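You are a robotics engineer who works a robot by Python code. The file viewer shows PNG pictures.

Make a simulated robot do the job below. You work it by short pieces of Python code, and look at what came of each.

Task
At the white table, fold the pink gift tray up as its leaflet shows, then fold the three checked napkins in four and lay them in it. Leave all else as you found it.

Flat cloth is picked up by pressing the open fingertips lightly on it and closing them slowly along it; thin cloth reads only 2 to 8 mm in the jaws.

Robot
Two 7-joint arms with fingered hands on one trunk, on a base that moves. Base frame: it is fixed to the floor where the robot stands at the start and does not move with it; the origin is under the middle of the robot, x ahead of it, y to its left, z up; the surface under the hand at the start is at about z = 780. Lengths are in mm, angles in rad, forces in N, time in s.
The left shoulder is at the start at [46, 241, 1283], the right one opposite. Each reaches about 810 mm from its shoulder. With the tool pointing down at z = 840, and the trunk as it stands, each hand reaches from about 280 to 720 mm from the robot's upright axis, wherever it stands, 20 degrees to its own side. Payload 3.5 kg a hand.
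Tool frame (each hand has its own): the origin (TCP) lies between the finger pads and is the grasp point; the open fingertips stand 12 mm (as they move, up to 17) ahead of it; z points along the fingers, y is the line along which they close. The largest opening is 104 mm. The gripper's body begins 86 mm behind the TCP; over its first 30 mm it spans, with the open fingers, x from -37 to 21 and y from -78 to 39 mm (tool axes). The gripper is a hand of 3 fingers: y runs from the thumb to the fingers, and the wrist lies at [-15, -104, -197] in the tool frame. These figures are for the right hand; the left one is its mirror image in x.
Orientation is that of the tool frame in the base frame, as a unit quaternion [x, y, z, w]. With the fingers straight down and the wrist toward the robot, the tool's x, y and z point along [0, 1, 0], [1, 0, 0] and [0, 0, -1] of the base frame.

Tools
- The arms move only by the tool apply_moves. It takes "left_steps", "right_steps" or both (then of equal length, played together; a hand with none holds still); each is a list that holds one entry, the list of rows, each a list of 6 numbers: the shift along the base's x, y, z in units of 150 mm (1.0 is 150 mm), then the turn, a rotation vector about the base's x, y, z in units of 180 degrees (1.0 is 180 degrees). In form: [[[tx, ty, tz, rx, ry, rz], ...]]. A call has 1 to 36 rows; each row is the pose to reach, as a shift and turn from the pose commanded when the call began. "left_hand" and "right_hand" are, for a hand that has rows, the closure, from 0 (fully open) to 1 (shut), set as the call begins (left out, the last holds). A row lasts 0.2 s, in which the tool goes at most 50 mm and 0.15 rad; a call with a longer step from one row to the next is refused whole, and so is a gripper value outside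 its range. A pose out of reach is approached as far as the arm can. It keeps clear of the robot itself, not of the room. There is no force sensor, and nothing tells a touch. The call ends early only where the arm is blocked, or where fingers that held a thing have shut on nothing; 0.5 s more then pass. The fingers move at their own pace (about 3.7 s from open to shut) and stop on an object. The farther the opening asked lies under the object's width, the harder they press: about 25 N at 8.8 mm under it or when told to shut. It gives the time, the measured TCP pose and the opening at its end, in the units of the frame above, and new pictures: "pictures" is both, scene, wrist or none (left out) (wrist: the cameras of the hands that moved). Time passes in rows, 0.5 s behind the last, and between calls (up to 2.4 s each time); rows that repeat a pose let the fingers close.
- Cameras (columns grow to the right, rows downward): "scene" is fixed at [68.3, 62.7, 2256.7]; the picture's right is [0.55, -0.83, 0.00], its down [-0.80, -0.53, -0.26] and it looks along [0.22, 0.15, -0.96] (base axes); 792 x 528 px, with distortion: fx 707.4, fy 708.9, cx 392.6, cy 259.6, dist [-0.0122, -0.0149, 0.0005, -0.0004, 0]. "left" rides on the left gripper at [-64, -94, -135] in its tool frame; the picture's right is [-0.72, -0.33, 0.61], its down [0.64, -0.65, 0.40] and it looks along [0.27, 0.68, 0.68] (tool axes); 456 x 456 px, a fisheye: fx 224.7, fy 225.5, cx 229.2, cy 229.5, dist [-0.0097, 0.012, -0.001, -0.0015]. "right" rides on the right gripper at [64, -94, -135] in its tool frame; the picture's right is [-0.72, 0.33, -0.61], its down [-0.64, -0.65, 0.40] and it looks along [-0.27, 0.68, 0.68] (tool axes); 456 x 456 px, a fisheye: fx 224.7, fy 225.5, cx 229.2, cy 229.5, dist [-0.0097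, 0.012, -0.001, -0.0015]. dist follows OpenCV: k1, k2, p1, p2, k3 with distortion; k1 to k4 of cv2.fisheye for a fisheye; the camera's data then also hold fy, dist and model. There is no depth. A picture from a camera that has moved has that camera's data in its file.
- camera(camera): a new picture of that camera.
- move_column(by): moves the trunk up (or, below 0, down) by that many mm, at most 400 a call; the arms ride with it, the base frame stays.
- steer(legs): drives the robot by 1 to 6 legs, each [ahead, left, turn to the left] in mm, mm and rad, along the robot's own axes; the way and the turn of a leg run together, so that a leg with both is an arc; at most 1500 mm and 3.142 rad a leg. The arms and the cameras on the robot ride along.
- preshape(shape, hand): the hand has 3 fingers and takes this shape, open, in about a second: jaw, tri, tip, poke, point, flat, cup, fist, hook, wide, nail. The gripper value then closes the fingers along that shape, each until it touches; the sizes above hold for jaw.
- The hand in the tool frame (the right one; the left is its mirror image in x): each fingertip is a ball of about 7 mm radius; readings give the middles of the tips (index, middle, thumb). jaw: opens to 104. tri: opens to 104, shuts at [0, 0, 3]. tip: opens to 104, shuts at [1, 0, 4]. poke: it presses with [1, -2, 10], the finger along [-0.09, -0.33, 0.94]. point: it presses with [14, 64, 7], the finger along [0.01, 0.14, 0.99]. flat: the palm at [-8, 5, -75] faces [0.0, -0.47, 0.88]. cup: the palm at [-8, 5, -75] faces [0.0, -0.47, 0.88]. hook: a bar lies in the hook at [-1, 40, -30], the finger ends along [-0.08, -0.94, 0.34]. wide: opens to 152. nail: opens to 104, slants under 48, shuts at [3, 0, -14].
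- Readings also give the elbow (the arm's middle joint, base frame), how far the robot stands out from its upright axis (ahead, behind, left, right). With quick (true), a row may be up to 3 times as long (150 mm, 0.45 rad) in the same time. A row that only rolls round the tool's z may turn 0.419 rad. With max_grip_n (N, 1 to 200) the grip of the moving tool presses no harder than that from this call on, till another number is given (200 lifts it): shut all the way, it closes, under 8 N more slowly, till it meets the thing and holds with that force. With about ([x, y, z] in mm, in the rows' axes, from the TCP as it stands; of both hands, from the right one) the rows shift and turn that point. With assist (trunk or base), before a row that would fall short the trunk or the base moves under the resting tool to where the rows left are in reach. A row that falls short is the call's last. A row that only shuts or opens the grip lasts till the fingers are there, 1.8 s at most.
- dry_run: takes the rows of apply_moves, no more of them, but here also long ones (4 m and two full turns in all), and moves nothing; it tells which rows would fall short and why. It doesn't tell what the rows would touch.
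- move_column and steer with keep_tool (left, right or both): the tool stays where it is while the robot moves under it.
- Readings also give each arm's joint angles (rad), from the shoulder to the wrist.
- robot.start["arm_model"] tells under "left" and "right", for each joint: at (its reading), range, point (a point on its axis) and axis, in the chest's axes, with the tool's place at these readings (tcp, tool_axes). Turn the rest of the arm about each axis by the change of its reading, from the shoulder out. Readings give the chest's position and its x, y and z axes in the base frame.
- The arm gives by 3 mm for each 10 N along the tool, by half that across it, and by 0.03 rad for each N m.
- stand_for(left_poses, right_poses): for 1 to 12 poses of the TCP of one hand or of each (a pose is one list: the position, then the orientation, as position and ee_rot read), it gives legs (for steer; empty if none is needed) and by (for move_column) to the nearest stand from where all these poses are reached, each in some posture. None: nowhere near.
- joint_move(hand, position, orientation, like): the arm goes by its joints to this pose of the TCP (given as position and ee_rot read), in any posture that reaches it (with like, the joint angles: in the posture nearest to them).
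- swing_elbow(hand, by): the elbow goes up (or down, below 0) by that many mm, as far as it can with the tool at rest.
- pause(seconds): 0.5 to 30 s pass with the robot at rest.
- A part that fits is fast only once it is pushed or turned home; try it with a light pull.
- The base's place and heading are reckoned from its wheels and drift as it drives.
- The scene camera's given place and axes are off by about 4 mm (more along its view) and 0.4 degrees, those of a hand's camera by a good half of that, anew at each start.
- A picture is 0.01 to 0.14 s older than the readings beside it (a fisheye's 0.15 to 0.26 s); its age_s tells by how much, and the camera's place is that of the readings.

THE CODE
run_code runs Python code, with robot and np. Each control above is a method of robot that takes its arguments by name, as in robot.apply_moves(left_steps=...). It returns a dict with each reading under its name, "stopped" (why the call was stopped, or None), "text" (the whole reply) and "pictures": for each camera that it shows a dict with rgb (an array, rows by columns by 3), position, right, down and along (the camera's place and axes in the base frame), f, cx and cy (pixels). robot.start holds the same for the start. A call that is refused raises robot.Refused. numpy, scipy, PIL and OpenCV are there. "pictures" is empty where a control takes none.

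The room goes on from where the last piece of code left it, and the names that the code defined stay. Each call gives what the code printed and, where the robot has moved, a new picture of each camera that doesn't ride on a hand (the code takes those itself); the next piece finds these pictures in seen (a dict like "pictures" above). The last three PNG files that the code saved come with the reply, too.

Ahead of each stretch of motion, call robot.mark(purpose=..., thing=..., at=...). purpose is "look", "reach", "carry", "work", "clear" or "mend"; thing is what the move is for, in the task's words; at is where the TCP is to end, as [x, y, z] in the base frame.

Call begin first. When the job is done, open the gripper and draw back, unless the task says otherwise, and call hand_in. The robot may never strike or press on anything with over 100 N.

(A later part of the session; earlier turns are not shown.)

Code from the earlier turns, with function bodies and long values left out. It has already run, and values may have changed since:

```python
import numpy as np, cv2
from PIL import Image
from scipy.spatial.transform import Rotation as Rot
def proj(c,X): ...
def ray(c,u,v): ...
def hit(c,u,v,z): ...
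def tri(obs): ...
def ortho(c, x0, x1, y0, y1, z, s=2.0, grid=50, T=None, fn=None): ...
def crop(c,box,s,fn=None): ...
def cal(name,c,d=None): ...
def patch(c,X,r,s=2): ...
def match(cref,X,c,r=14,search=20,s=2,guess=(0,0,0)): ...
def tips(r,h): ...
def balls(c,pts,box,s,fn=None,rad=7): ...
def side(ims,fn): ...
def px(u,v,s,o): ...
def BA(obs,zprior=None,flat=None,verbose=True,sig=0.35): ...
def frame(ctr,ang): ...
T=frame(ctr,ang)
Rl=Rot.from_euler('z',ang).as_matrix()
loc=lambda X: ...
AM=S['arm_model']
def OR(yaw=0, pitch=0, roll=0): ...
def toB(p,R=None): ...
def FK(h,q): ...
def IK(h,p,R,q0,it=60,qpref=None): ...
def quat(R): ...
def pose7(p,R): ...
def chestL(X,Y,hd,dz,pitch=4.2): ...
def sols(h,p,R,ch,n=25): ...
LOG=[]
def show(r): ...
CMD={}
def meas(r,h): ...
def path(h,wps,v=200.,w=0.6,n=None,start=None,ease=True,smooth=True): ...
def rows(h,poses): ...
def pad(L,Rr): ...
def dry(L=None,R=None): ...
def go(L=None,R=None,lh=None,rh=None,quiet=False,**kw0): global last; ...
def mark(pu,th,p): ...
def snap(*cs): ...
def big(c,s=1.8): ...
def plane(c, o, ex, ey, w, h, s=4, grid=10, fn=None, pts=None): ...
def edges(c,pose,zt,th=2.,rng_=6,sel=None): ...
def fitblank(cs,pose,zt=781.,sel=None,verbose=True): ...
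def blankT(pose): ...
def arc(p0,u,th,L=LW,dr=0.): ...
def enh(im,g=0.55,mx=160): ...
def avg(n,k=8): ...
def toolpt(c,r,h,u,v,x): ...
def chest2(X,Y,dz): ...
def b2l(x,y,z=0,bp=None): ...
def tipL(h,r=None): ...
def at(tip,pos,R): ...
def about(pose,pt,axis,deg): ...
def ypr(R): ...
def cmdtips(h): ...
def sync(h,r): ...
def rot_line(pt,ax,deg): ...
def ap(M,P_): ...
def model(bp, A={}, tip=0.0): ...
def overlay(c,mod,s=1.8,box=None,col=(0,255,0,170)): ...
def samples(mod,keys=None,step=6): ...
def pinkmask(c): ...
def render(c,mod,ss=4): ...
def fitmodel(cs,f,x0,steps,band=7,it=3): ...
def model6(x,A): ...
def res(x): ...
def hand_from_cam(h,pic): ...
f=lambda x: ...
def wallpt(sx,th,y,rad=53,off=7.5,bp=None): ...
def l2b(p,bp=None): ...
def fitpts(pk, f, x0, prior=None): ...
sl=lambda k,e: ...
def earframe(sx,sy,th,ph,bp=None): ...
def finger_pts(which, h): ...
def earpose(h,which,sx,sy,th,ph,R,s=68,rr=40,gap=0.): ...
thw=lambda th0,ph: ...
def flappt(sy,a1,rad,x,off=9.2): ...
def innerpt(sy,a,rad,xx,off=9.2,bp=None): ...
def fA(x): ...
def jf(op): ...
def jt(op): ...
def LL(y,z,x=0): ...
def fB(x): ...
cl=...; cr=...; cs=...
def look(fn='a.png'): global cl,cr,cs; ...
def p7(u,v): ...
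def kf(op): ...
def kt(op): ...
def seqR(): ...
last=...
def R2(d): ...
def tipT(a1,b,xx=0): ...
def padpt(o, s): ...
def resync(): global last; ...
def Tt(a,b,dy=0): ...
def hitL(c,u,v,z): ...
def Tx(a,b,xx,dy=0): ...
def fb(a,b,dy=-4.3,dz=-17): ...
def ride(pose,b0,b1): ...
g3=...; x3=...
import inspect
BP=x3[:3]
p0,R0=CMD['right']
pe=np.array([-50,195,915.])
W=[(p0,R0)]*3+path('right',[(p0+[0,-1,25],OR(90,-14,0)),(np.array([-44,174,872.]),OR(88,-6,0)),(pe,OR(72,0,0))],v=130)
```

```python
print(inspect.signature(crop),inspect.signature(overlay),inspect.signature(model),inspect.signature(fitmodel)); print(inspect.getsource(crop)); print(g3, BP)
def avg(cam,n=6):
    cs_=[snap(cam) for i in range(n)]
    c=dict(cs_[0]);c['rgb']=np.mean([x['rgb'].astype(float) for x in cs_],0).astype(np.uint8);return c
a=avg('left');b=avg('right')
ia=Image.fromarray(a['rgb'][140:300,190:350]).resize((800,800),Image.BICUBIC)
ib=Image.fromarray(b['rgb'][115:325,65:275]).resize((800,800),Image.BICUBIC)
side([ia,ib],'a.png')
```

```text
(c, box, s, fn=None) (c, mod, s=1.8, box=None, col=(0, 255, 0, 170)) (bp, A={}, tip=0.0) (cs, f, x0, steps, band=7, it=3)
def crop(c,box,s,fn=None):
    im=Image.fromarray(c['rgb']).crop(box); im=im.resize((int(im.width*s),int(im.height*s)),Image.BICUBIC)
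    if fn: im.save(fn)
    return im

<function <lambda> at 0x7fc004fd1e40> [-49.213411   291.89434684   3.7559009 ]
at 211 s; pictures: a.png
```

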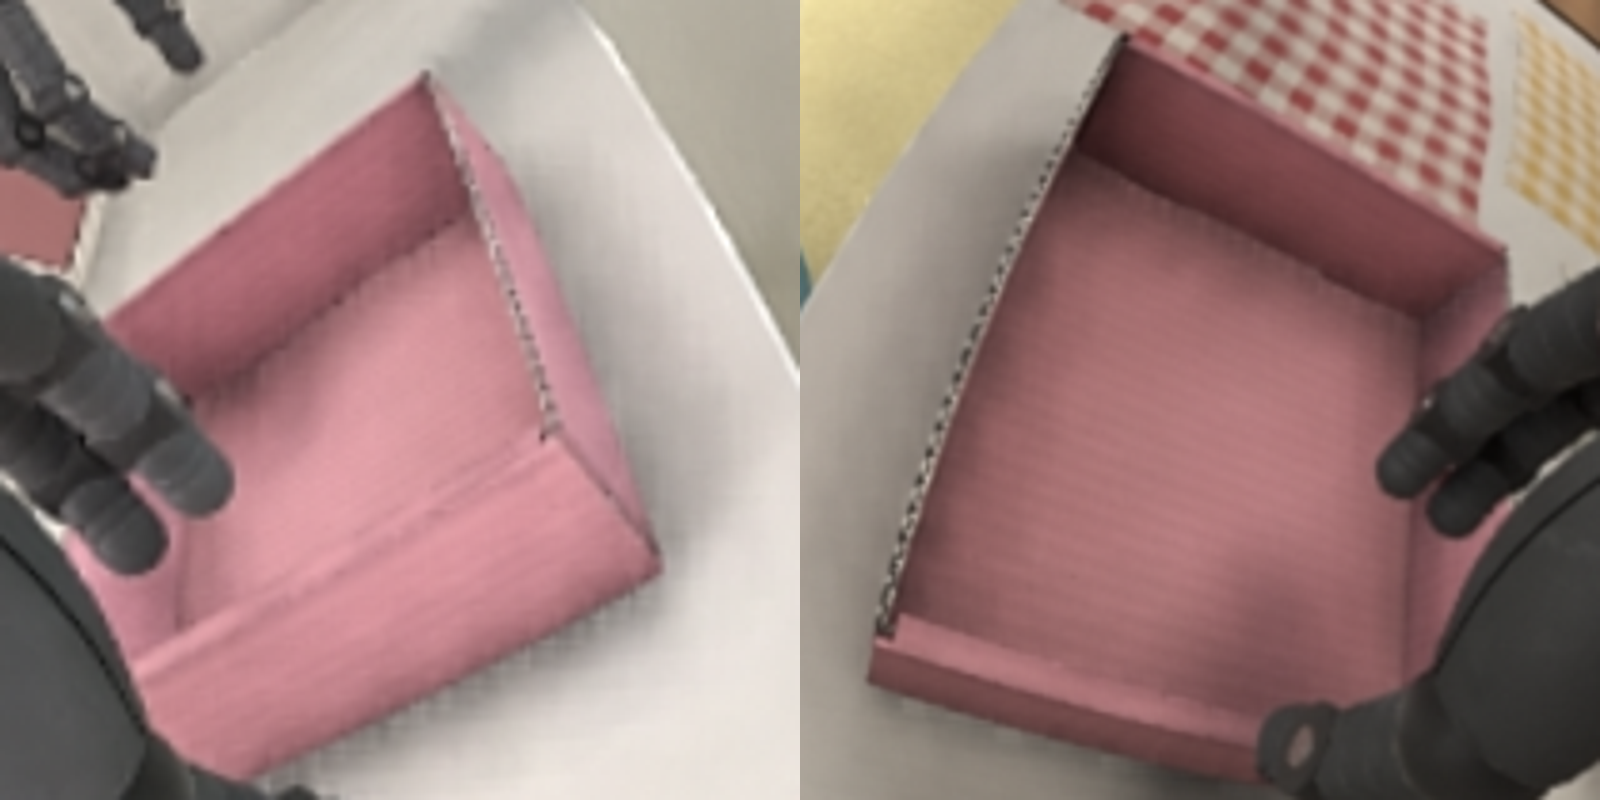

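```python
Rb=Rot.from_euler('z',BP[2],degrees=True).as_matrix()
TB=lambda W:T(W@Rb.T+np.array([BP[0],BP[1],0]))
side([ortho(a,-120,120,-150,-60,781,s=4,grid=10,T=TB),ortho(b,-120,120,60,150,781,s=4,grid=10,T=TB)],'a.png')
s_=avg('scene')
ortho(s_,-230,110,460,790,780.5,s=3,grid=25,T=T,fn='b.png')
```

```text
at 211 s; pictures: a.png, b.png
```

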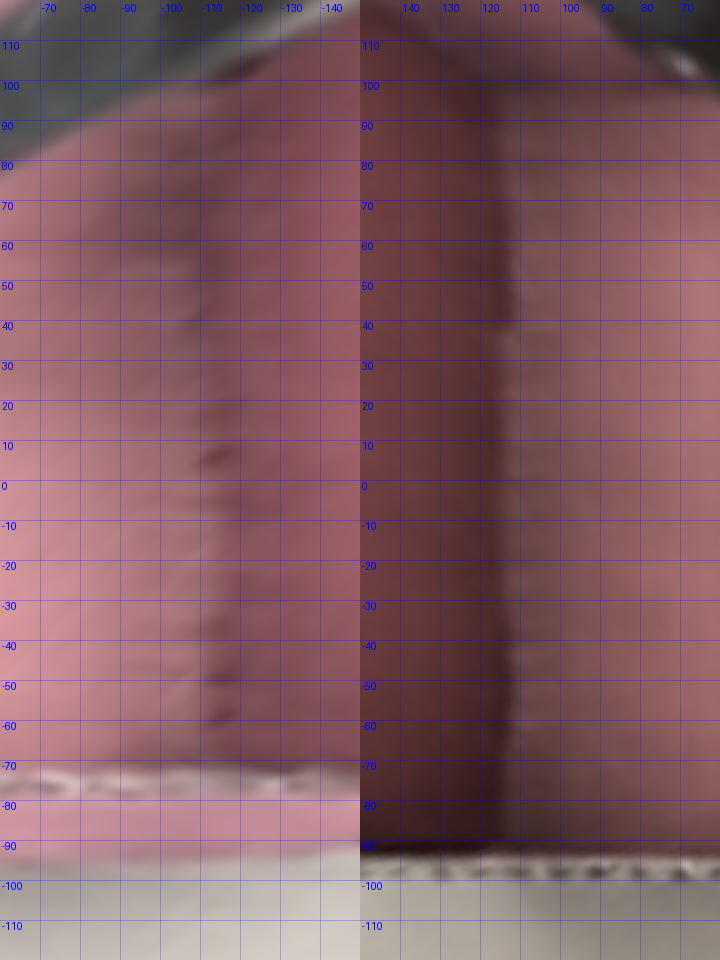

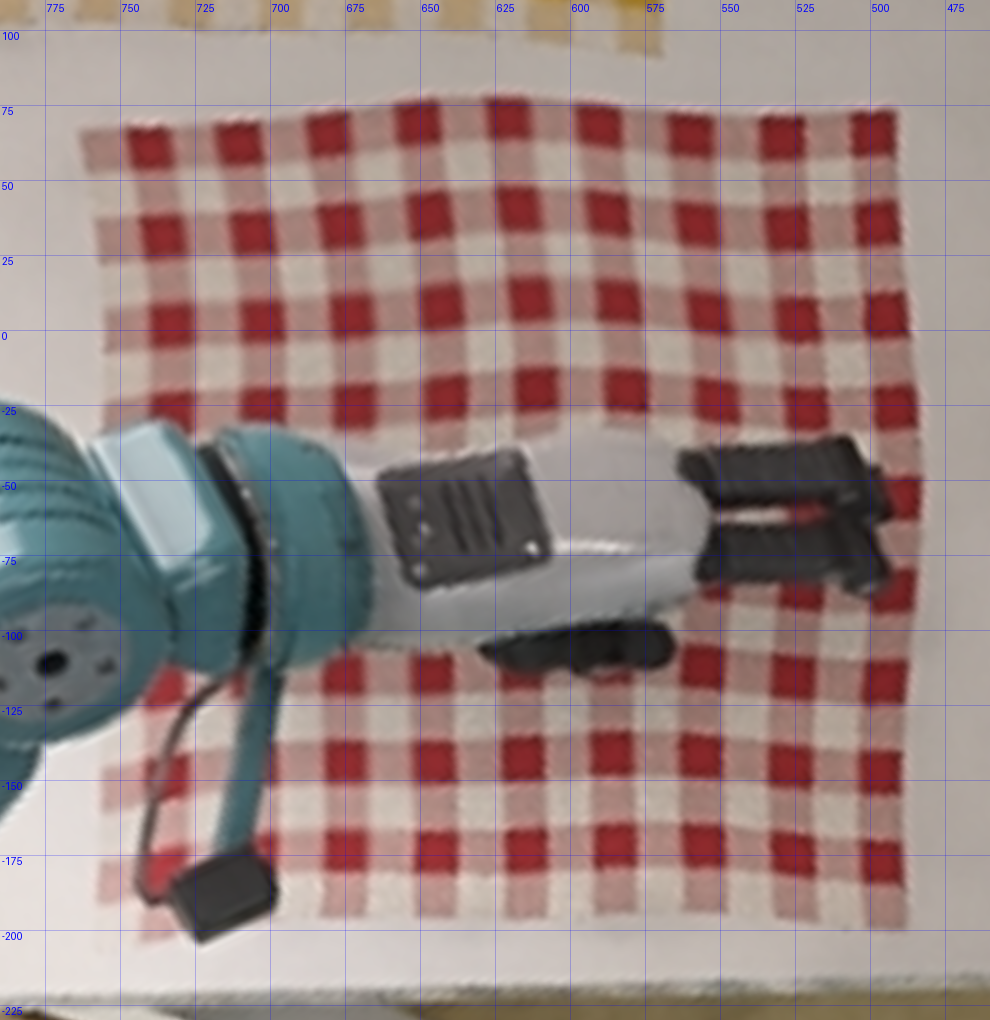

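```python
side([ortho(s_,80,440,545,860,780.5,s=2.6,grid=25,T=T),ortho(s_,80,440,240,555,780.5,s=2.6,grid=25,T=T)],'a.png')
for h in ['left','right']:
    print(h,np.round(AM[h]['range'],2).tolist()); P=np.array(AM[h]['point']);print(P.round(0).tolist(),AM[h]['tcp'])
def chest3(X,Y,th,dz):
    Rz=Rot.from_euler('z',th,degrees=True).as_matrix()
    p,R=chest2(0,0,dz);return np.array([X,Y,0])+Rz@p,Rz@R
print(chest3(-526,438,0.4,-36))
def good(h,p,R,ch,n=10):
    s=sols(h,p,R,ch,n)
    s=[x for x in s if x[1][5]<0]
    return s[0] if s else None
ch=chest3(-526,438,0.4,-36)
for h,p,R in [('left',(-67,726,791),OR(0)),('right',(-63,516,791),OR(0)),('left',(-67,726,950),OR(0)),('right',(-63,516,950),OR(0)),('left',(-130,690,800),OR(0)),('right',(-130,480,800),OR(0))]:
    g=good(h,p,R,ch,25);print(h,p,None if g is None else (round(g[0],2),g[1].round(2),g[2].round(0)))
```

```text
left [[-1.15, 2.97], [-0.4, 2.57], [-2.57, 2.57], [0.03, 2.51], [-2.86, 2.86], [-2.01, 2.01], [-3.0, 3.0]]
[[20.0, 174.0, 0.0], [20.0, 240.0, 0.0], [76.0, 297.0, -43.0], [226.0, 408.0, -145.0], [257.0, 322.0, -126.0], [264.0, 143.0, -65.0], [300.0, 143.0, -107.0]] [382.6, 127.8, -254.4]
right [[-1.15, 2.97], [-0.4, 2.57], [-2.57, 2.57], [0.03, 2.51], [-2.86, 2.86], [-2.01, 2.01], [-3.0, 3.0]]
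[[20.0, -174.0, 0.0], [20.0, -240.0, 0.0], [35.0, -232.0, -89.0], [96.0, -204.0, -291.0], [163.0, -185.0, -229.0], [257.0, -162.0, -66.0], [293.0, -162.0, -108.0]] [375.6, -146.9, -255.3]
(array([-489.92087924,  438.25188387, 1248.        ]), array([[ 9.94821129e-01, -6.98126030e-03,  1.01401099e-01],
       [ 6.94527450e-03,  9.99975631e-01,  7.07924717e-04],
       [-1.01403570e-01,  0.00000000e+00,  9.94845373e-01]]))
left (-67, 726, 791) (np.float64(0.69), array([ 0.87,  1.01, -1.45,  1.83,  0.3 , -0.84,  1.3 ]), array([-343.,  921., 1117.]))
right (-63, 516, 791) (np.float64(0.37), array([ 0.93, -0.03, -1.51,  1.29,  0.18, -1.34,  1.47]), array([-247.,  238., 1043.]))
left (-67, 726, 950) (np.float64(0.34), array([ 0.62,  1.06, -0.69,  2.17,  0.65, -1.31,  0.88]), array([-372.,  933., 1115.]))
right (-63, 516, 950) (np.float64(0.41), array([ 1.38,  0.02, -1.6 ,  1.64,  0.64, -1.59,  1.62]), array([-179.,  222., 1159.]))
left (-130, 690, 800) (np.float64(0.44), array([ 0.82,  1.05, -1.51,  2.08,  0.14, -1.03,  1.47]), array([-358.,  927., 1115.]))
right (-130, 480, 800) (np.float64(0.47), array([ 0.85,  0.13, -1.56,  1.66,  0.11, -1.54,  1.56]), array([-262.,  188., 1025.]))
at 211 s; pictures: a.png
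```

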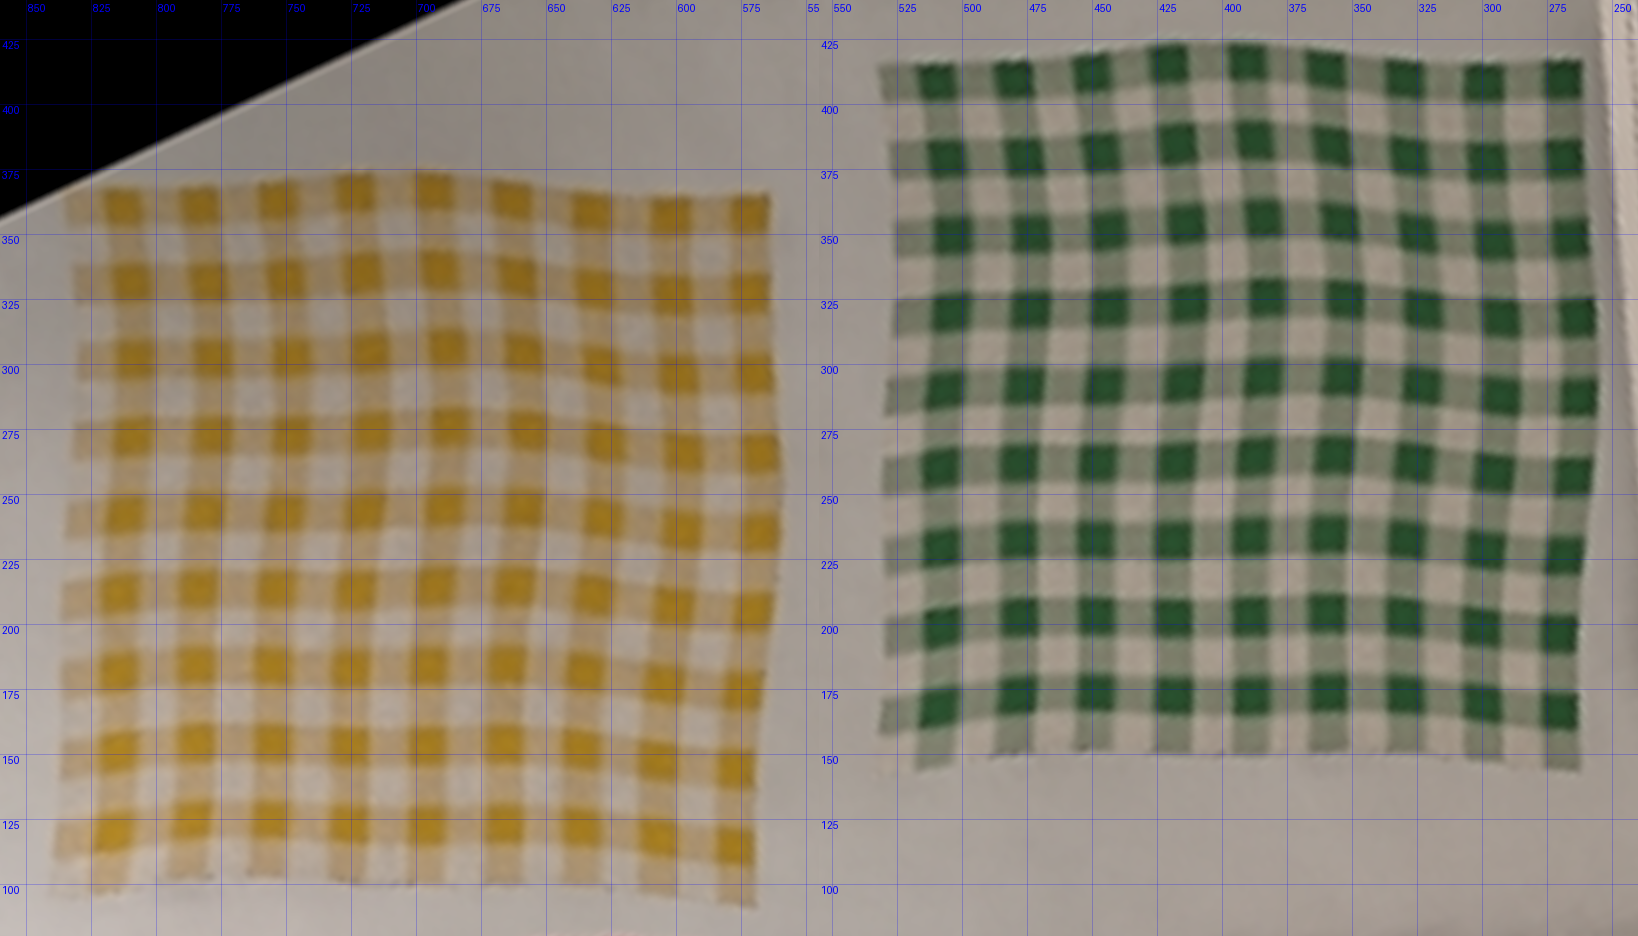

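```python
q0=np.array(last['left_joint angles']);cp,cR=ch
q1,e=IK('left',cR.T@(np.array([-67,726,900.])-cp),cR.T@OR(0),[0.75,0.9,-1.0,2.0,0.6,-1.1,1.0]);print(q1.round(2),e)
for s in np.linspace(0,1,9):
    P,R_,pts,ax=FK('left',q0+(q1-q0)*s);P=cp+cR@P;R_=cR@R_
    print(round(s,2),P.round(0),ypr(R_),'cam',(P+R_@[-64,-94,-135]).round(0),'elbow',(cp+cR@pts[3]).round(0))
for h,p,R in [('left',(0,600,793),OR(-88)),('left',(-100,600,793),OR(-88)),('right',(0,600,793),OR(88)),('right',(-100,600,793),OR(88)),
   ('left',(0,230,800),OR(-86)),('left',(-100,230,800),OR(-86)),('left',(0,360,800),OR(-86)),('left',(-100,360,800),OR(-86)),('left',(0,300,1010),OR(-86)),('left',(-100,300,1010),OR(-86)),
   ('right',(0,600,1000),OR(88)),('right',(-100,600,1000),OR(88)),('right',(0,300,1010),OR(88)),('right',(-100,300,1010),OR(88)),('right',(0,300,800),OR(88)),('right',(-100,300,800),OR(88))]:
    g=good(h,p,R,ch,25);print(h,p,None if g is None else (round(g[0],2),g[1].round(2),g[2].round(0)))
```

```text
[ 0.72  1.1  -0.97  2.09  0.55 -1.13  1.01] 2.2413669925146236e-07
0.0 [-126.  498.  922.] [-72.1  15.7  -0.3] cam [-225.  599. 1027.] elbow [-354.  837. 1016.]
0.12 [-127.  465.  977.] [-76.4  33.1  -0.1] cam [-225.  598. 1039.] elbow [-352.  852. 1028.]
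0.25 [-112.  456. 1033.] [-73.2  48.2  -0.9] cam [-220.  594. 1054.] elbow [-351.  866. 1041.]
0.38 [ -78.  471. 1075.] [-64.1  58.5  -4.6] cam [-207.  590. 1070.] elbow [-351.  880. 1054.]
0.5 [ -33.  507. 1088.] [-50.9  61.2 -10.5] cam [-187.  592. 1083.] elbow [-353.  893. 1068.]
0.62 [   6.  558. 1067.] [-34.6  54.7 -15.4] cam [-164.  601. 1085.] elbow [-355.  905. 1082.]
0.75 [  21.  616. 1016.] [-17.8  40.2 -15.5] cam [-146.  617. 1074.] elbow [-359.  917. 1096.]
0.88 [ -3. 674. 953.] [-4.9 21.3 -9.4] cam [-143.  638. 1054.] elbow [-363.  927. 1111.]
1.0 [-67. 726. 900.] [-0.  0. -0.] cam [-161.  662. 1035.] elbow [-369.  937. 1126.]
left (0, 600, 793) (np.float64(0.86), array([ 1.09,  0.46, -1.34,  0.9 ,  1.87, -1.01, -1.41]), array([-233.,  790., 1096.]))
left (-100, 600, 793) (np.float64(1.0), array([ 0.99,  0.77, -1.43,  1.51,  1.69, -0.8 , -1.08]), array([-287.,  869., 1100.]))
right (0, 600, 793) None
right (-100, 600, 793) (np.float64(0.27), array([ 1.07, -0.13, -1.56,  0.92,  1.4 , -0.73, -0.62]), array([-225.,  267., 1080.]))
left (0, 230, 800) None
left (-100, 230, 800) (np.float64(0.05), array([ 1.05, -0.35, -1.46,  0.63,  1.36, -0.75, -0.69]), array([-248.,  549., 1089.]))
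left (0, 360, 800) (np.float64(0.19), array([ 1.19, -0.21, -1.57,  0.36,  1.97, -0.85, -1.25]), array([-215.,  590., 1113.]))
left (-100, 360, 800) (np.float64(0.56), array([ 1.08,  0.16, -1.56,  1.27,  1.33, -0.73, -0.5 ]), array([-220.,  701., 1078.]))
left (0, 300, 1010) (np.float64(0.28), array([ 1.62, -0.12, -1.63,  0.84,  1.95, -0.96, -0.68]), array([-176.,  615., 1228.]))
left (-100, 300, 1010) (np.float64(0.47), array([ 1.49,  0.07, -1.47,  1.47,  1.46, -1.  , -0.15]), array([-174.,  673., 1193.]))
right (0, 600, 1000) (np.float64(0.18), array([ 1.59, -0.22, -1.61,  0.67,  1.98, -0.99, -0.78]), array([-182.,  294., 1220.]))
right (-100, 600, 1000) (np.float64(0.4), array([ 1.48,  0.  , -1.49,  1.38,  1.49, -0.98, -0.2 ]), array([-172.,  228., 1191.]))
right (0, 300, 1010) (np.float64(0.84), array([ 1.49,  0.67, -1.4 ,  1.4 ,  1.92, -1.17, -0.92]), array([-217.,   34., 1204.]))
right (-100, 300, 1010) (np.float64(0.6), array([ 1.71,  0.91, -1.74,  1.91,  1.94, -0.89, -0.7 ]), array([-260.,  -22., 1248.]))
right (0, 300, 800) (np.float64(0.84), array([ 1.02,  0.44, -1.17,  0.97,  1.68, -1.06, -1.31]), array([-236.,   94., 1082.]))
right (-100, 300, 800) (np.float64(0.96), array([ 0.92,  0.74, -1.31,  1.55,  1.57, -0.86, -0.98]), array([-286.,   17., 1086.]))
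at 211 s; pictures: none, as the robot has not moved
```

```python
def quick(h,p,R,ch,seeds):
    cp,cR=ch;lo,hi=np.array(AM[h]['range']).T;best=None
    for q0 in seeds:
        q,e=IK(h,cR.T@(np.array(p,float)-cp),cR.T@R,q0,it=80)
        if e<2e-4 and q[5]<0:
            m=np.minimum(q-lo,hi-q).min()
            if best is None or m>best[0]:best=(m,q)
    return -1 if best is None else round(best[0],2)
sA=[[1,0.3,-1.4,1.0,0.4,-0.7,1.2],[1.2,0.1,-0.6,0.9,0.1,-0.8,0.6]]
sB=[[1.1,0.3,-1.4,1.1,1.7,-0.9,-0.9],[1.0,0.1,-1.0,0.9,1.5,-0.9,-0.9]]
G=[('left',(284,497,791),OR(0),sA),('right',(282,289,791),OR(0),sA)]
Yl=[('left',(236,802,791),OR(0),sA),('right',(231,593,791),OR(0),sA)]
F2=[('left',(-5,570,793),OR(-88),sB),('right',(-105,570,793),OR(88),sB),('left',(-105,570,793),OR(-88),sB),('right',(-5,570,793),OR(88),sB)]
TR=[('left',(0,230,800),OR(-86),sB),('left',(0,360,800),OR(-86),sB),('left',(-100,230,800),OR(-86),sB),('left',(-100,360,800),OR(-86),sB)]
for X in [-450,-420]:
  for dz in [-36,-120,-200]:
    for Y,th in [(400,0),(440,0),(470,-5),(520,10),(600,0),(560,15)]:
        c_=chest3(X,Y,th,dz)
        print(X,dz,Y,th,[[float(quick(h,p,R,c_,s)) for h,p,R,s in S] for S in (G,Yl,F2,TR)])
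print({k:v for k,v in last.items() if 'stands' in k or 'out' in k or 'column' in k or 'trunk' in k})
d=robot.stand_for(left_poses=[pose7(G[0][1],G[0][2])],right_poses=[pose7(G[1][1],G[1][2])]);print(d['text'])
d=robot.stand_for(left_poses=[pose7(Yl[0][1],Yl[0][2])],right_poses=[pose7(Yl[1][1],Yl[1][2])]);print(d['text'])
```

```text
-450 -36 400 0 [[-1.0, -1.0], [-1.0, -1.0], [1.09, 0.35, 0.67, 0.16], [0.18, 0.64, 0.36, 0.78]]
-450 -36 440 0 [[-1.0, -1.0], [-1.0, -1.0], [1.07, 0.49, 0.66, 0.34], [-1.0, 0.52, 0.21, 0.65]]
-450 -36 470 -5 [[-1.0, -1.0], [0.42, -1.0], [0.98, 0.48, 0.59, 0.3], [-1.0, 0.56, 0.2, 0.66]]
-450 -36 520 10 [[-1.0, -1.0], [-1.0, -1.0], [0.62, 0.7, 0.83, 0.86], [-1.0, -1.0, -1.0, 0.18]]
-450 -36 600 0 [[-1.0, -1.0], [-1.0, -1.0], [0.67, 0.73, 0.81, 0.83], [-1.0, -1.0, -1.0, 0.09]]
-450 -36 560 15 [[-1.0, 0.46], [-1.0, 0.43], [0.37, 0.56, 0.62, 0.9], [-1.0, -1.0, -1.0, -1.0]]
-450 -120 400 0 [[-1.0, -1.0], [0.73, -1.0], [0.76, 0.41, 0.36, 0.33], [0.33, 0.76, 0.41, 0.54]]
-450 -120 440 0 [[-1.0, 0.38], [0.86, -1.0], [0.75, 0.54, 0.36, 0.47], [0.18, 0.63, 0.27, 0.63]]
-450 -120 470 -5 [[-1.0, -1.0], [1.07, -1.0], [0.67, 0.54, 0.29, 0.44], [0.2, 0.67, 0.28, 0.62]]
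-450 -120 520 10 [[-1.0, 0.97], [0.52, 0.38], [0.75, 0.4, 0.57, 0.75], [-1.0, 0.09, -1.0, 0.24]]
-450 -120 600 0 [[-1.0, 0.32], [0.85, 0.3], [0.78, 0.43, 0.53, 0.82], [-1.0, 0.04, -1.0, 0.17]]
-450 -120 560 15 [[-1.0, 1.07], [-1.0, 0.71], [0.51, 0.25, 0.68, 0.59], [-1.0, -1.0, -1.0, -1.0]]
-450 -200 400 0 [[0.57, 0.61], [1.1, -1.0], [0.54, 0.4, 0.14, 0.38], [0.39, 0.71, 0.41, 0.34]]
-450 -200 440 0 [[0.44, 0.72], [1.11, -1.0], [0.53, 0.54, 0.13, 0.52], [0.24, 0.68, 0.27, 0.44]]
-450 -200 470 -5 [[0.54, 0.59], [1.08, -1.0], [0.45, 0.53, 0.07, 0.49], [0.27, 0.71, 0.28, 0.43]]
-450 -200 520 10 [[-1.0, 0.99], [0.79, 0.52], [0.78, 0.19, 0.36, 0.53], [-1.0, 0.15, -1.0, 0.23]]
-450 -200 600 0 [[-1.0, 0.93], [0.9, 0.46], [0.69, 0.21, 0.32, 0.6], [-1.0, 0.13, -1.0, 0.17]]
-450 -200 560 15 [[-1.0, 1.06], [0.53, 0.6], [0.56, 0.03, 0.51, 0.37], [-1.0, -1.0, -1.0, -1.0]]
-420 -36 400 0 [[-1.0, -1.0], [-1.0, -1.0], [0.94, 0.37, 0.56, 0.25], [0.26, 0.7, 0.38, 0.72]]
-420 -36 440 0 [[-1.0, -1.0], [0.49, -1.0], [0.94, 0.51, 0.56, 0.4], [0.08, 0.58, 0.24, 0.68]]
-420 -36 470 -5 [[-1.0, -1.0], [0.82, -1.0], [0.85, 0.51, 0.5, 0.38], [0.08, 0.6, 0.23, 0.67]]
-420 -36 520 10 [[-1.0, 0.68], [-1.0, -1.0], [0.7, 0.61, 0.75, 0.9], [-1.0, -1.0, -1.0, 0.23]]
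-420 -36 600 0 [[-1.0, -1.0], [0.73, -1.0], [0.72, 0.62, 0.72, 0.89], [-1.0, -1.0, -1.0, 0.13]]
-420 -36 560 15 [[-1.0, 0.84], [-1.0, 0.58], [0.46, 0.47, 0.66, 0.78], [-1.0, -1.0, -1.0, -1.0]]
-420 -120 400 0 [[0.51, 0.56], [1.0, -1.0], [0.63, 0.41, 0.26, 0.37], [0.37, 0.79, 0.41, 0.44]]
-420 -120 440 0 [[0.37, 0.67], [1.09, -1.0], [0.62, 0.54, 0.25, 0.5], [0.22, 0.67, 0.28, 0.53]]
-420 -120 470 -5 [[0.48, 0.53], [1.18, -1.0], [0.54, 0.55, 0.19, 0.48], [0.24, 0.69, 0.27, 0.54]]
-420 -120 520 10 [[-1.0, 1.16], [0.76, 0.47], [0.81, 0.32, 0.46, 0.63], [-1.0, 0.15, -1.0, 0.25]]
-420 -120 600 0 [[-1.0, 0.81], [0.95, 0.43], [0.78, 0.33, 0.43, 0.69], [-1.0, 0.1, -1.0, 0.17]]
-420 -120 560 15 [[-1.0, 1.21], [0.5, 0.75], [0.57, 0.17, 0.6, 0.48], [-1.0, -1.0, -1.0, 0.02]]
-420 -200 400 0 [[0.67, 0.71], [1.14, -1.0], [0.41, 0.39, 0.04, 0.4], [0.4, 0.59, 0.39, 0.24]]
-420 -200 440 0 [[0.55, 0.82], [1.09, -1.0], [0.4, 0.5, 0.03, 0.53], [0.27, 0.68, 0.26, 0.35]]
-420 -200 470 -5 [[0.63, 0.72], [0.96, -1.0], [0.33, 0.49, -1.0, 0.51], [0.29, 0.66, 0.26, 0.35]]
-420 -200 520 10 [[-1.0, 0.95], [0.9, 0.57], [0.65, 0.11, 0.25, 0.42], [-1.0, 0.19, -1.0, 0.23]]
-420 -200 600 0 [[-1.0, 1.06], [0.84, 0.53], [0.57, 0.11, 0.23, 0.47], [-1.0, 0.16, -1.0, 0.16]]
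-420 -200 560 15 [[-1.0, 0.96], [0.66, 0.52], [0.61, -1.0, 0.4, 0.26], [-1.0, -1.0, -1.0, 0.0]]
{"right joints allow a turn about the tool's z of": [2.094, -2.443], 'trunk travel left (down, up)': [-341.0, 413.0], 'stands out': [520.0, 240.0, 470.0, 520.0]}
legs: [[225.0, 0.0, 0.0]]
by: -100.0
legs: [[225.0, 75.0, 0.0], [0.0, 0.0, 0.262]]
by: -100.0
at 211 s; pictures: scene
```

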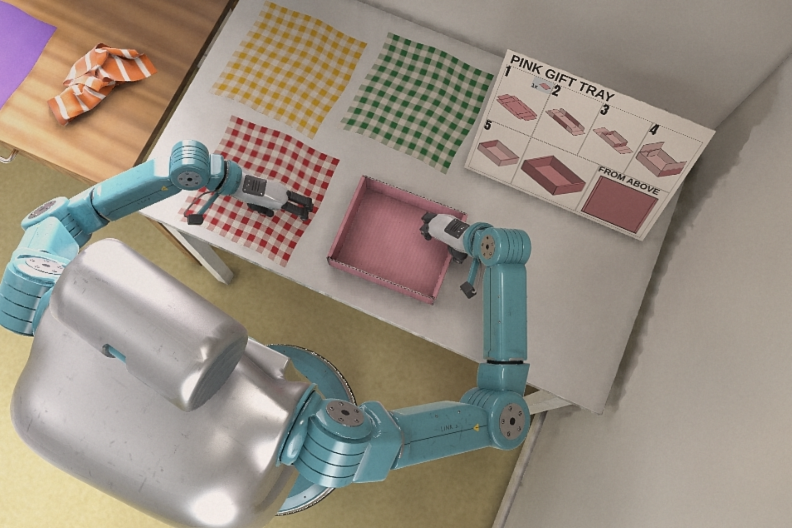

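```python
for X in [60,90,120,150,180]:
    d=robot.dry_run(right_steps=[rows('right',[(np.array([0,290,900.]),OR(30)),(np.array([X,290,860.]),OR(0)),(np.array([X,290,791.]),OR(0))])])
    print(X,quick('right',(X,290,791),OR(0),ch,sA),d['text'].split('\n')[0:3])
seen_=set()
for r in LOG:
    try:
        k=(tuple(np.round(r['trunk travel left (down, up)'],-1)))
    except: continue
    if k in seen_: continue
    seen_.add(k);b=r['robot x, y, heading'];c=np.array(r['chest position'])
    print(k,c.round(0),b,'ahead',round((c[0]-b[0])*np.cos(b[2])+(c[1]-b[1])*np.sin(b[2]),1),'pitch',np.degrees(np.arcsin(-r['chest axes'][0][2])).round(1))
big(cr).save('a.png')
```

```text
60 0.85 ['every row is in reach', 'right fingertips at the last pose, as now bent (base frame): [[582.0, 308.0, 787.0], [585.0, 292.0, 787.0], [512.0, 293.0, 788.0]]']
90 0.77 ['every row is in reach', 'right fingertips at the last pose, as now bent (base frame): [[612.0, 312.0, 787.0], [615.0, 297.0, 787.0], [542.0, 298.0, 788.0]]']
120 0.67 ['every row is in reach', 'right fingertips at the last pose, as now bent (base frame): [[641.0, 316.0, 787.0], [645.0, 301.0, 787.0], [572.0, 302.0, 788.0]]']
150 0.36 ['every row is in reach', 'right fingertips at the last pose, as now bent (base frame): [[671.0, 321.0, 787.0], [674.0, 305.0, 787.0], [602.0, 306.0, 788.0]]']
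180 -1 ['right hand would fall short: row 3 (row 3: the arm is stretched; short by 58.0 mm and 0.0 rad; the last pose is in reach with the trunk moved by -150.0 mm; with assist the robot looks for a place from which the rows are in reach)', 'right fingertips at the last pose, as now bent (base frame): [[701.0, 325.0, 787.0], [704.0, 309.0, 787.0], [631.0, 310.0, 788.0]]']
(np.float64(-380.0), np.float64(380.0)) [  -3.  239. 1284.] [-28.5, 232.5, 0.151] ahead 26.3 pitch 4.2
(np.float64(-240.0), np.float64(520.0)) [  35.  245. 1144.] [-31.0, 233.0, 0.146] ahead 67.5 pitch 10.5
(np.float64(-340.0), np.float64(420.0)) [   6.  241. 1242.] [-31.0, 233.0, 0.146] ahead 38.0 pitch 5.7
(np.float64(-340.0), np.float64(410.0)) [   6.  240. 1246.] [-31.0, 233.0, 0.146] ahead 37.2 pitch 5.6
at 211 s; pictures: scene, a.png
```

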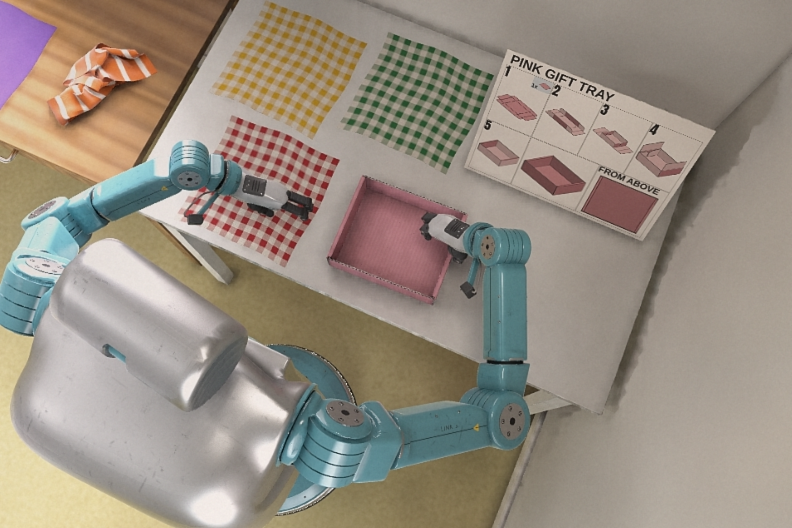

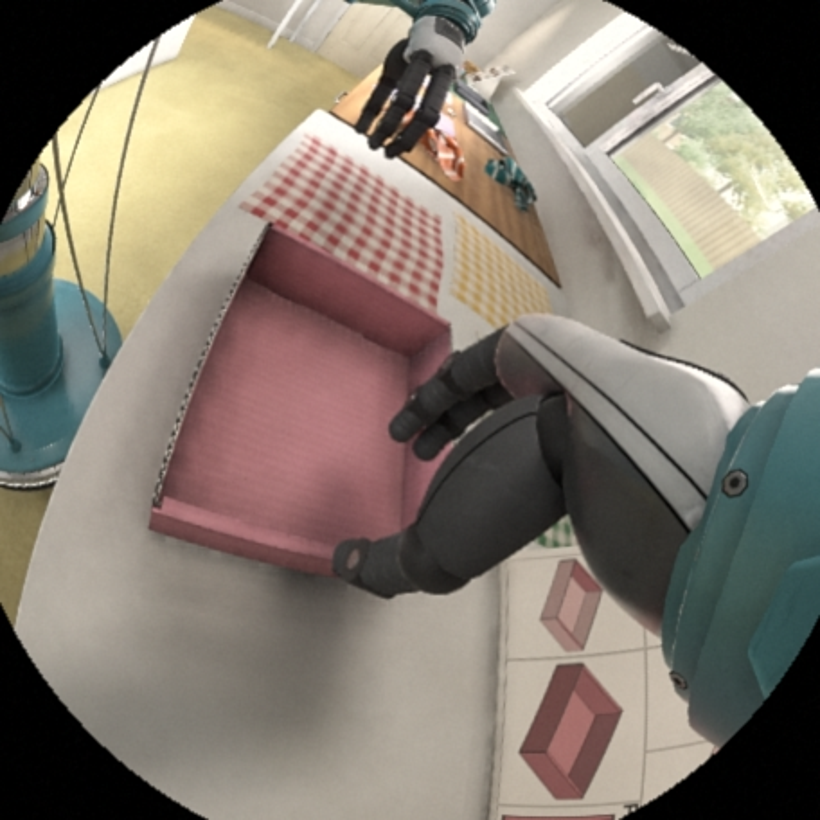

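```python
def basepose(r):
    b=r['robot x, y, heading'];p=loc([b[0],b[1],0]);return np.array([p[0],p[1],np.degrees(b[2])-8.04])
def drive(X,Y,th,**kw):
    global last
    b=basepose(last);a=np.radians(b[2]);dth=np.radians(th-b[2]);d=np.array([X,Y])-b[:2]
    am=a+dth/2
    leg=[float(d[0]*np.cos(am)+d[1]*np.sin(am)),float(-d[0]*np.sin(am)+d[1]*np.cos(am)),float(dth)]
    print('from',b.round(1),'leg',np.round(leg,3))
    r=robot.steer(legs=[leg],**kw);last=r
    for h in CMD: CMD[h]=meas(r,h)
    for h in CMD: sync(h,r)
    show(r);print(basepose(r).round(1));return r
b=basepose(last);print(b)
mark('reach','red napkin',[-21,472,924])
r=drive(-422,410,b[2])
print(r['text'][:300])
```

```text
[-522.62179733  439.08502838    0.72625427]
from [-522.6  439.1    0.7] leg [100.245 -30.358   0.   ]
sync left [-0.2  0.7  0.7] [-72.   15.8   0. ] [-72.   15.8   0. ]
sync right [-1.2  0.6 -0.3] [72.1 -0.1  0.2] [72.1 -0.1  0.2]
L p [-24.3 469.5 923.9] ypr [-72.   15.8   0. ] gap 59.2 jaw elbow [-255.  808. 1017.] q [ 0.49  0.61 -0.67  2.03 -2.    1.05  2.68]
    off [ 0.2 -0.7 -0.7] tips [[-18.4, 432.5, 930.0], [-2.8, 437.9, 930.1], [-35.2, 503.5, 911.2]]
R p [ 50.8 164.3 914.6] ypr [72.1 -0.1  0.2] gap 55.9 jaw elbow [-226.  -36. 1074.] q [ 0.67  0.8  -0.55  1.64  1.42 -1.32 -0.83]
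    off [ 1.2 -0.6  0.3] tips [[57.0, 199.5, 910.5], [72.6, 194.6, 911.5], [39.7, 129.6, 911.9]]
t 212.6 stopped None chest [-390.  409. 1248.] pitch 5.6 base [50.3, 350.1, 0.15]
[-425.6  410.5    0.6]
clock: 212.6
left_position: [439.4, 464.6, 923.9]
left_ee_rot: [0.965, 0.223, 0.031, 0.134]
left_finger_gap: 59.2
left_shape: jaw
left_fingertips: [[-5.8, 37.2, 4.2], [10.7, 37.0, 4.0], [0.1, -37.9, 2.5]]
left_joint angles: [0.492, 0.606, -0.667, 2.033, -2.0, 1.051, 2.679]
left_elbow: [164.0, 768.0,
at 213 s; pictures: scene
```

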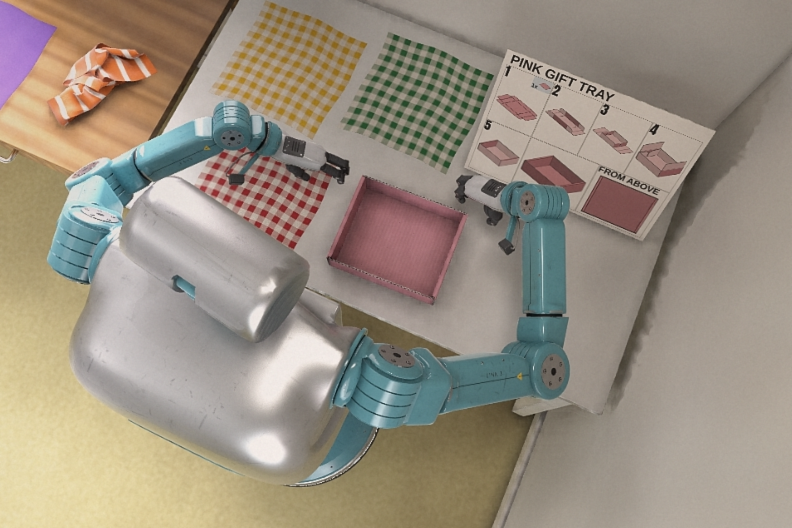

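```python
def chestL(r): return loc(r['chest position']),Rl.T@np.array(r['chest axes']).T
ch=chestL(last);cp,cR=ch
for h,p,R in [('left',(-67,726,791),OR(0)),('right',(-63,516,791),OR(0)),('left',(-67,726,950),OR(0)),('right',(-63,516,950),OR(0)),('left',(-67,726,880),OR(0)),('left',(20,690,800),OR(0)),('right',(20,480,800),OR(0)),('left',(-100,690,950),OR(0)),('right',(-100,480,950),OR(0))]:
    g=good(h,p,R,ch,25);print(h,p,None if g is None else (round(g[0],2),g[1].round(2),g[2].round(0)))
g=good('left',(-60,726,880),OR(0),ch,40);q1=g[1];q0=np.array(last['left_joint angles'])
for s in np.linspace(0,1,6):
    P,R_,pts,ax=FK('left',q0+(q1-q0)*s);P=cp+cR@P;R_=cR@R_
    print(round(s,2),P.round(0),ypr(R_),'elbow',(cp+cR@pts[3]).round(0))
print(q1)
```

```text
left (-67, 726, 791) (np.float64(0.42), array([ 0.95,  1.25, -1.78,  2.1 ,  0.  , -0.84,  1.63]), array([-288.,  928., 1161.]))
right (-63, 516, 791) (np.float64(0.32), array([ 0.75, -0.08, -1.55,  1.49,  0.  , -1.57,  1.56]), array([-188.,  222., 1009.]))
left (-67, 726, 950) (np.float64(0.03), array([ 0.73,  1.53, -1.08,  2.49,  0.57, -1.04,  1.23]), array([-342.,  950., 1223.]))
right (-63, 516, 950) (np.float64(0.08), array([ 0.46, -0.32, -1.04,  1.83, -0.43, -1.92,  0.87]), array([-256.,  287.,  990.]))
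left (-67, 726, 880) (np.float64(0.17), array([ 1.35,  1.41, -1.98,  2.35,  0.26, -0.92,  1.47]), array([-309.,  944., 1212.]))
left (20, 690, 800) (np.float64(0.61), array([ 0.81,  1.03, -1.38,  1.9 ,  0.29, -0.9 ,  1.28]), array([-254.,  895., 1113.]))
right (20, 480, 800) (np.float64(0.42), array([ 0.95,  0.01, -1.57,  1.41,  0.21, -1.4 ,  1.54]), array([-140.,  195., 1048.]))
left (-100, 690, 950) None
right (-100, 480, 950) (np.float64(0.08), array([ 0.24, -0.29, -1.02,  2.04, -0.62, -1.93,  0.7 ]), array([-315.,  280.,  969.]))
0.0 [-25. 469. 924.] [-72.   15.8  -0. ] elbow [-254.  808. 1016.]
0.2 [-55. 429. 987.] [-80.2  35.5  -1. ] elbow [-246.  845. 1051.]
0.4 [ -46.  434. 1032.] [-72.8  48.2  -6.8] elbow [-248.  877. 1090.]
0.6 [  -2.  487. 1024.] [-52.2  46.2 -14.8] elbow [-260.  905. 1129.]
0.8 [ 16. 593. 957.] [-23.2  27.3 -14.4] elbow [-283.  928. 1166.]
1.0 [-60. 726. 880.] [-0.  0. -0.] elbow [-315.  943. 1199.]
[ 1.02840392  1.40947423 -1.61290758  2.32784363  0.30520965 -0.9335649
  1.38663453]
at 213 s; pictures: none, as the robot has not moved
```

```python
pL=np.array([-64,724,860.]);g=good('left',pL,OR(0),ch,40)
q1,e=IK('left',cR.T@(pL-cp),cR.T@OR(0),[0.75,1.2,-1.3,2.25,0.35,-1.0,1.2]);print(q1.round(2),e)
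P7=pose7(pL,OR(0))
mark('reach','red napkin',pL)
r=robot.joint_move(hand='left',position=P7[:3],orientation=P7[3:],like=[float(x) for x in q1]);last=r
CMD['left']=(pL,OR(0));show(r);sync('left',r)
pR=np.array([-62,516,850.])
W=path('right',[(np.array([0,360,915.]),OR(30)),(np.array([-50,490,890.]),OR(4)),(pR,OR(0))],v=220,w=0.7)
if dry(R=W):
    mark('reach','red napkin',pR)
    r=go(R=W,rh=1-60/104)
look()
```

```text
[ 0.66  1.37 -1.29  2.29  0.25 -0.93  1.36] 6.267258544013621e-08
L p [-64.2 723.6 859.5] ypr [ 0.1  0.2 -0. ] gap 59.2 jaw elbow [-322.  940. 1176.] q [ 0.66  1.37 -1.29  2.3   0.24 -0.94  1.36]
    off [-0.2 -0.4 -0.5] tips [[-27.0, 717.8, 855.4], [-27.2, 734.3, 855.6], [-102.1, 723.6, 856.9]]
R p [ 50.7 164.2 915.1] ypr [72.1 -0.1  0.2] gap 55.9 jaw elbow [-226.  -37. 1074.] q [ 0.67  0.8  -0.54  1.65  1.42 -1.32 -0.83]
    off [ 1.  -0.7  0.8] tips [[56.9, 199.4, 911.0], [72.5, 194.5, 912.0], [39.5, 129.5, 912.4]]
t 215.7 stopped None chest [-391.  409. 1247.] pitch 5.5 base [50.8, 350.0, 0.15]
sync left [ 0.1  0.3 -0.1] [ 0.1  0.2 -0. ] [-0. -0.  0.]
DRY: every row is in reach
L p [-63.5 722.9 859.8] ypr [ 0.1  0.3 -0. ] gap 59.2 jaw elbow [-322.  940. 1176.] q [ 0.66  1.37 -1.29  2.29  0.24 -0.94  1.36]
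    off [ 0.4 -1.3 -0.1] tips [[-26.3, 717.2, 855.8], [-26.5, 733.7, 856.0], [-101.4, 723.0, 857.1]]
R p [-60.8 515.2 850.7] ypr [ 0.1  0.1 -0.4] gap 58.2 jaw elbow [-223.  234.  988.] q [ 0.58 -0.12 -1.28  1.65 -0.19 -1.72  1.25]
    off [ 1.2 -0.8  0.7] tips [[-23.3, 519.9, 846.8], [-23.0, 504.4, 847.0], [-98.4, 514.8, 847.9]]
t 218.5 stopped None chest [-391.  409. 1248.] pitch 5.5 base [50.8, 350.0, 0.15]
at 219 s; pictures: scene, a.png
```

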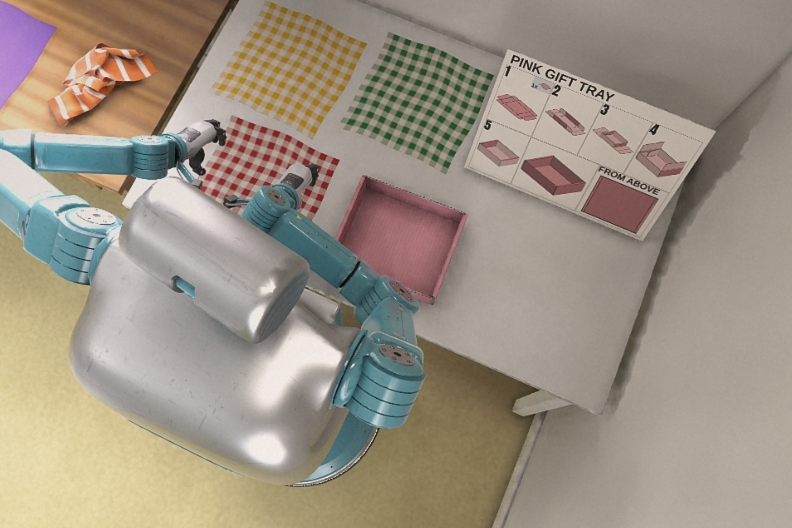

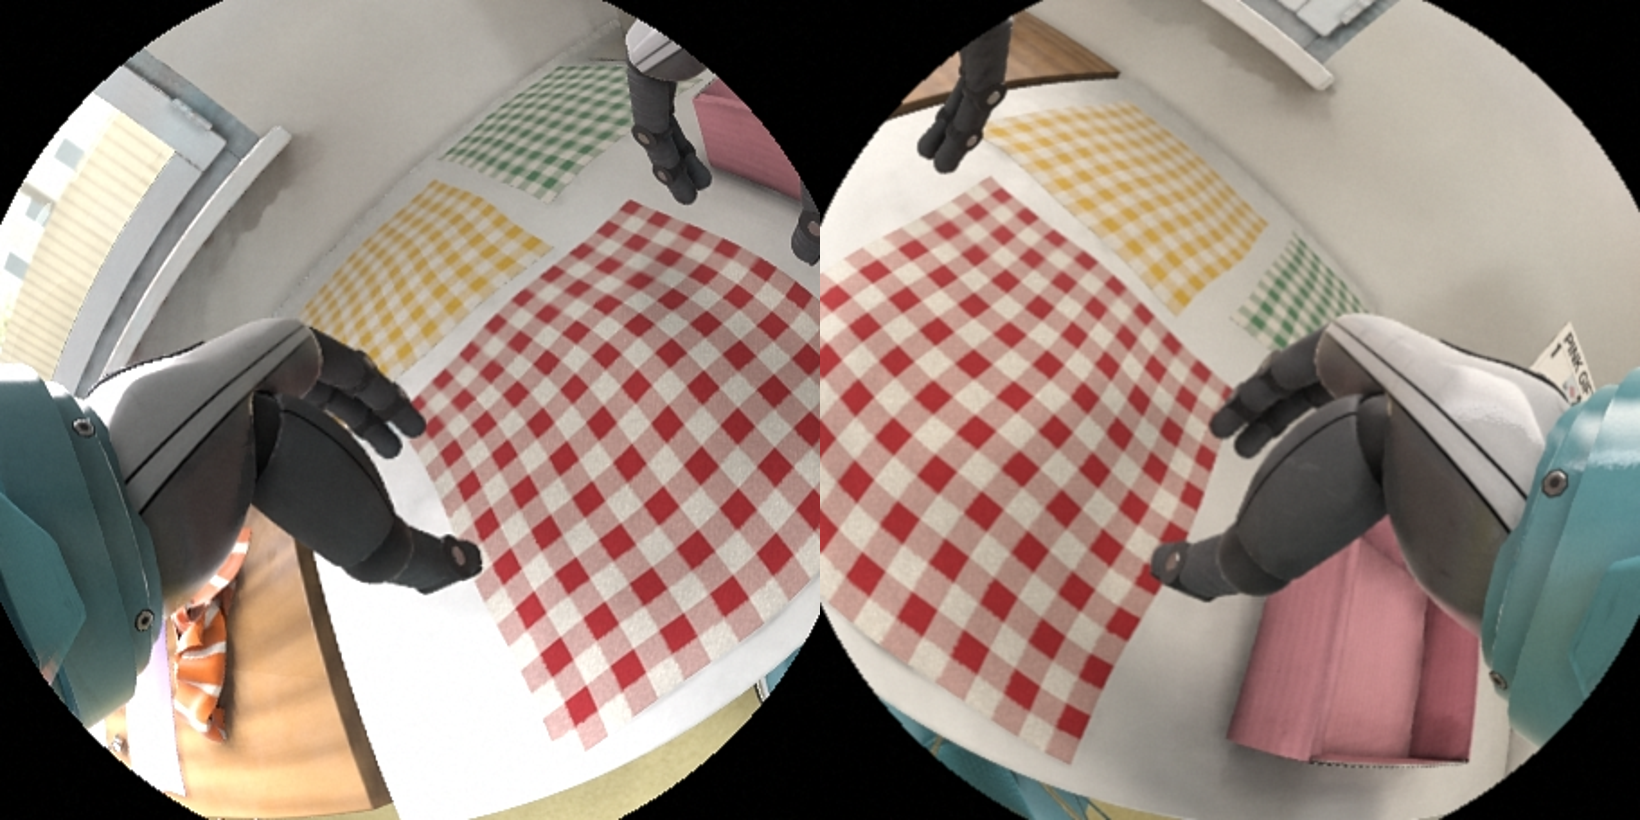

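```python
side([ortho(cl,-230,110,460,790,780.5,s=2.4,grid=25,T=T),ortho(cr,-230,110,460,790,780.5,s=2.4,grid=25,T=T)],'a.png')
```

```text
at 219 s; pictures: a.png
```

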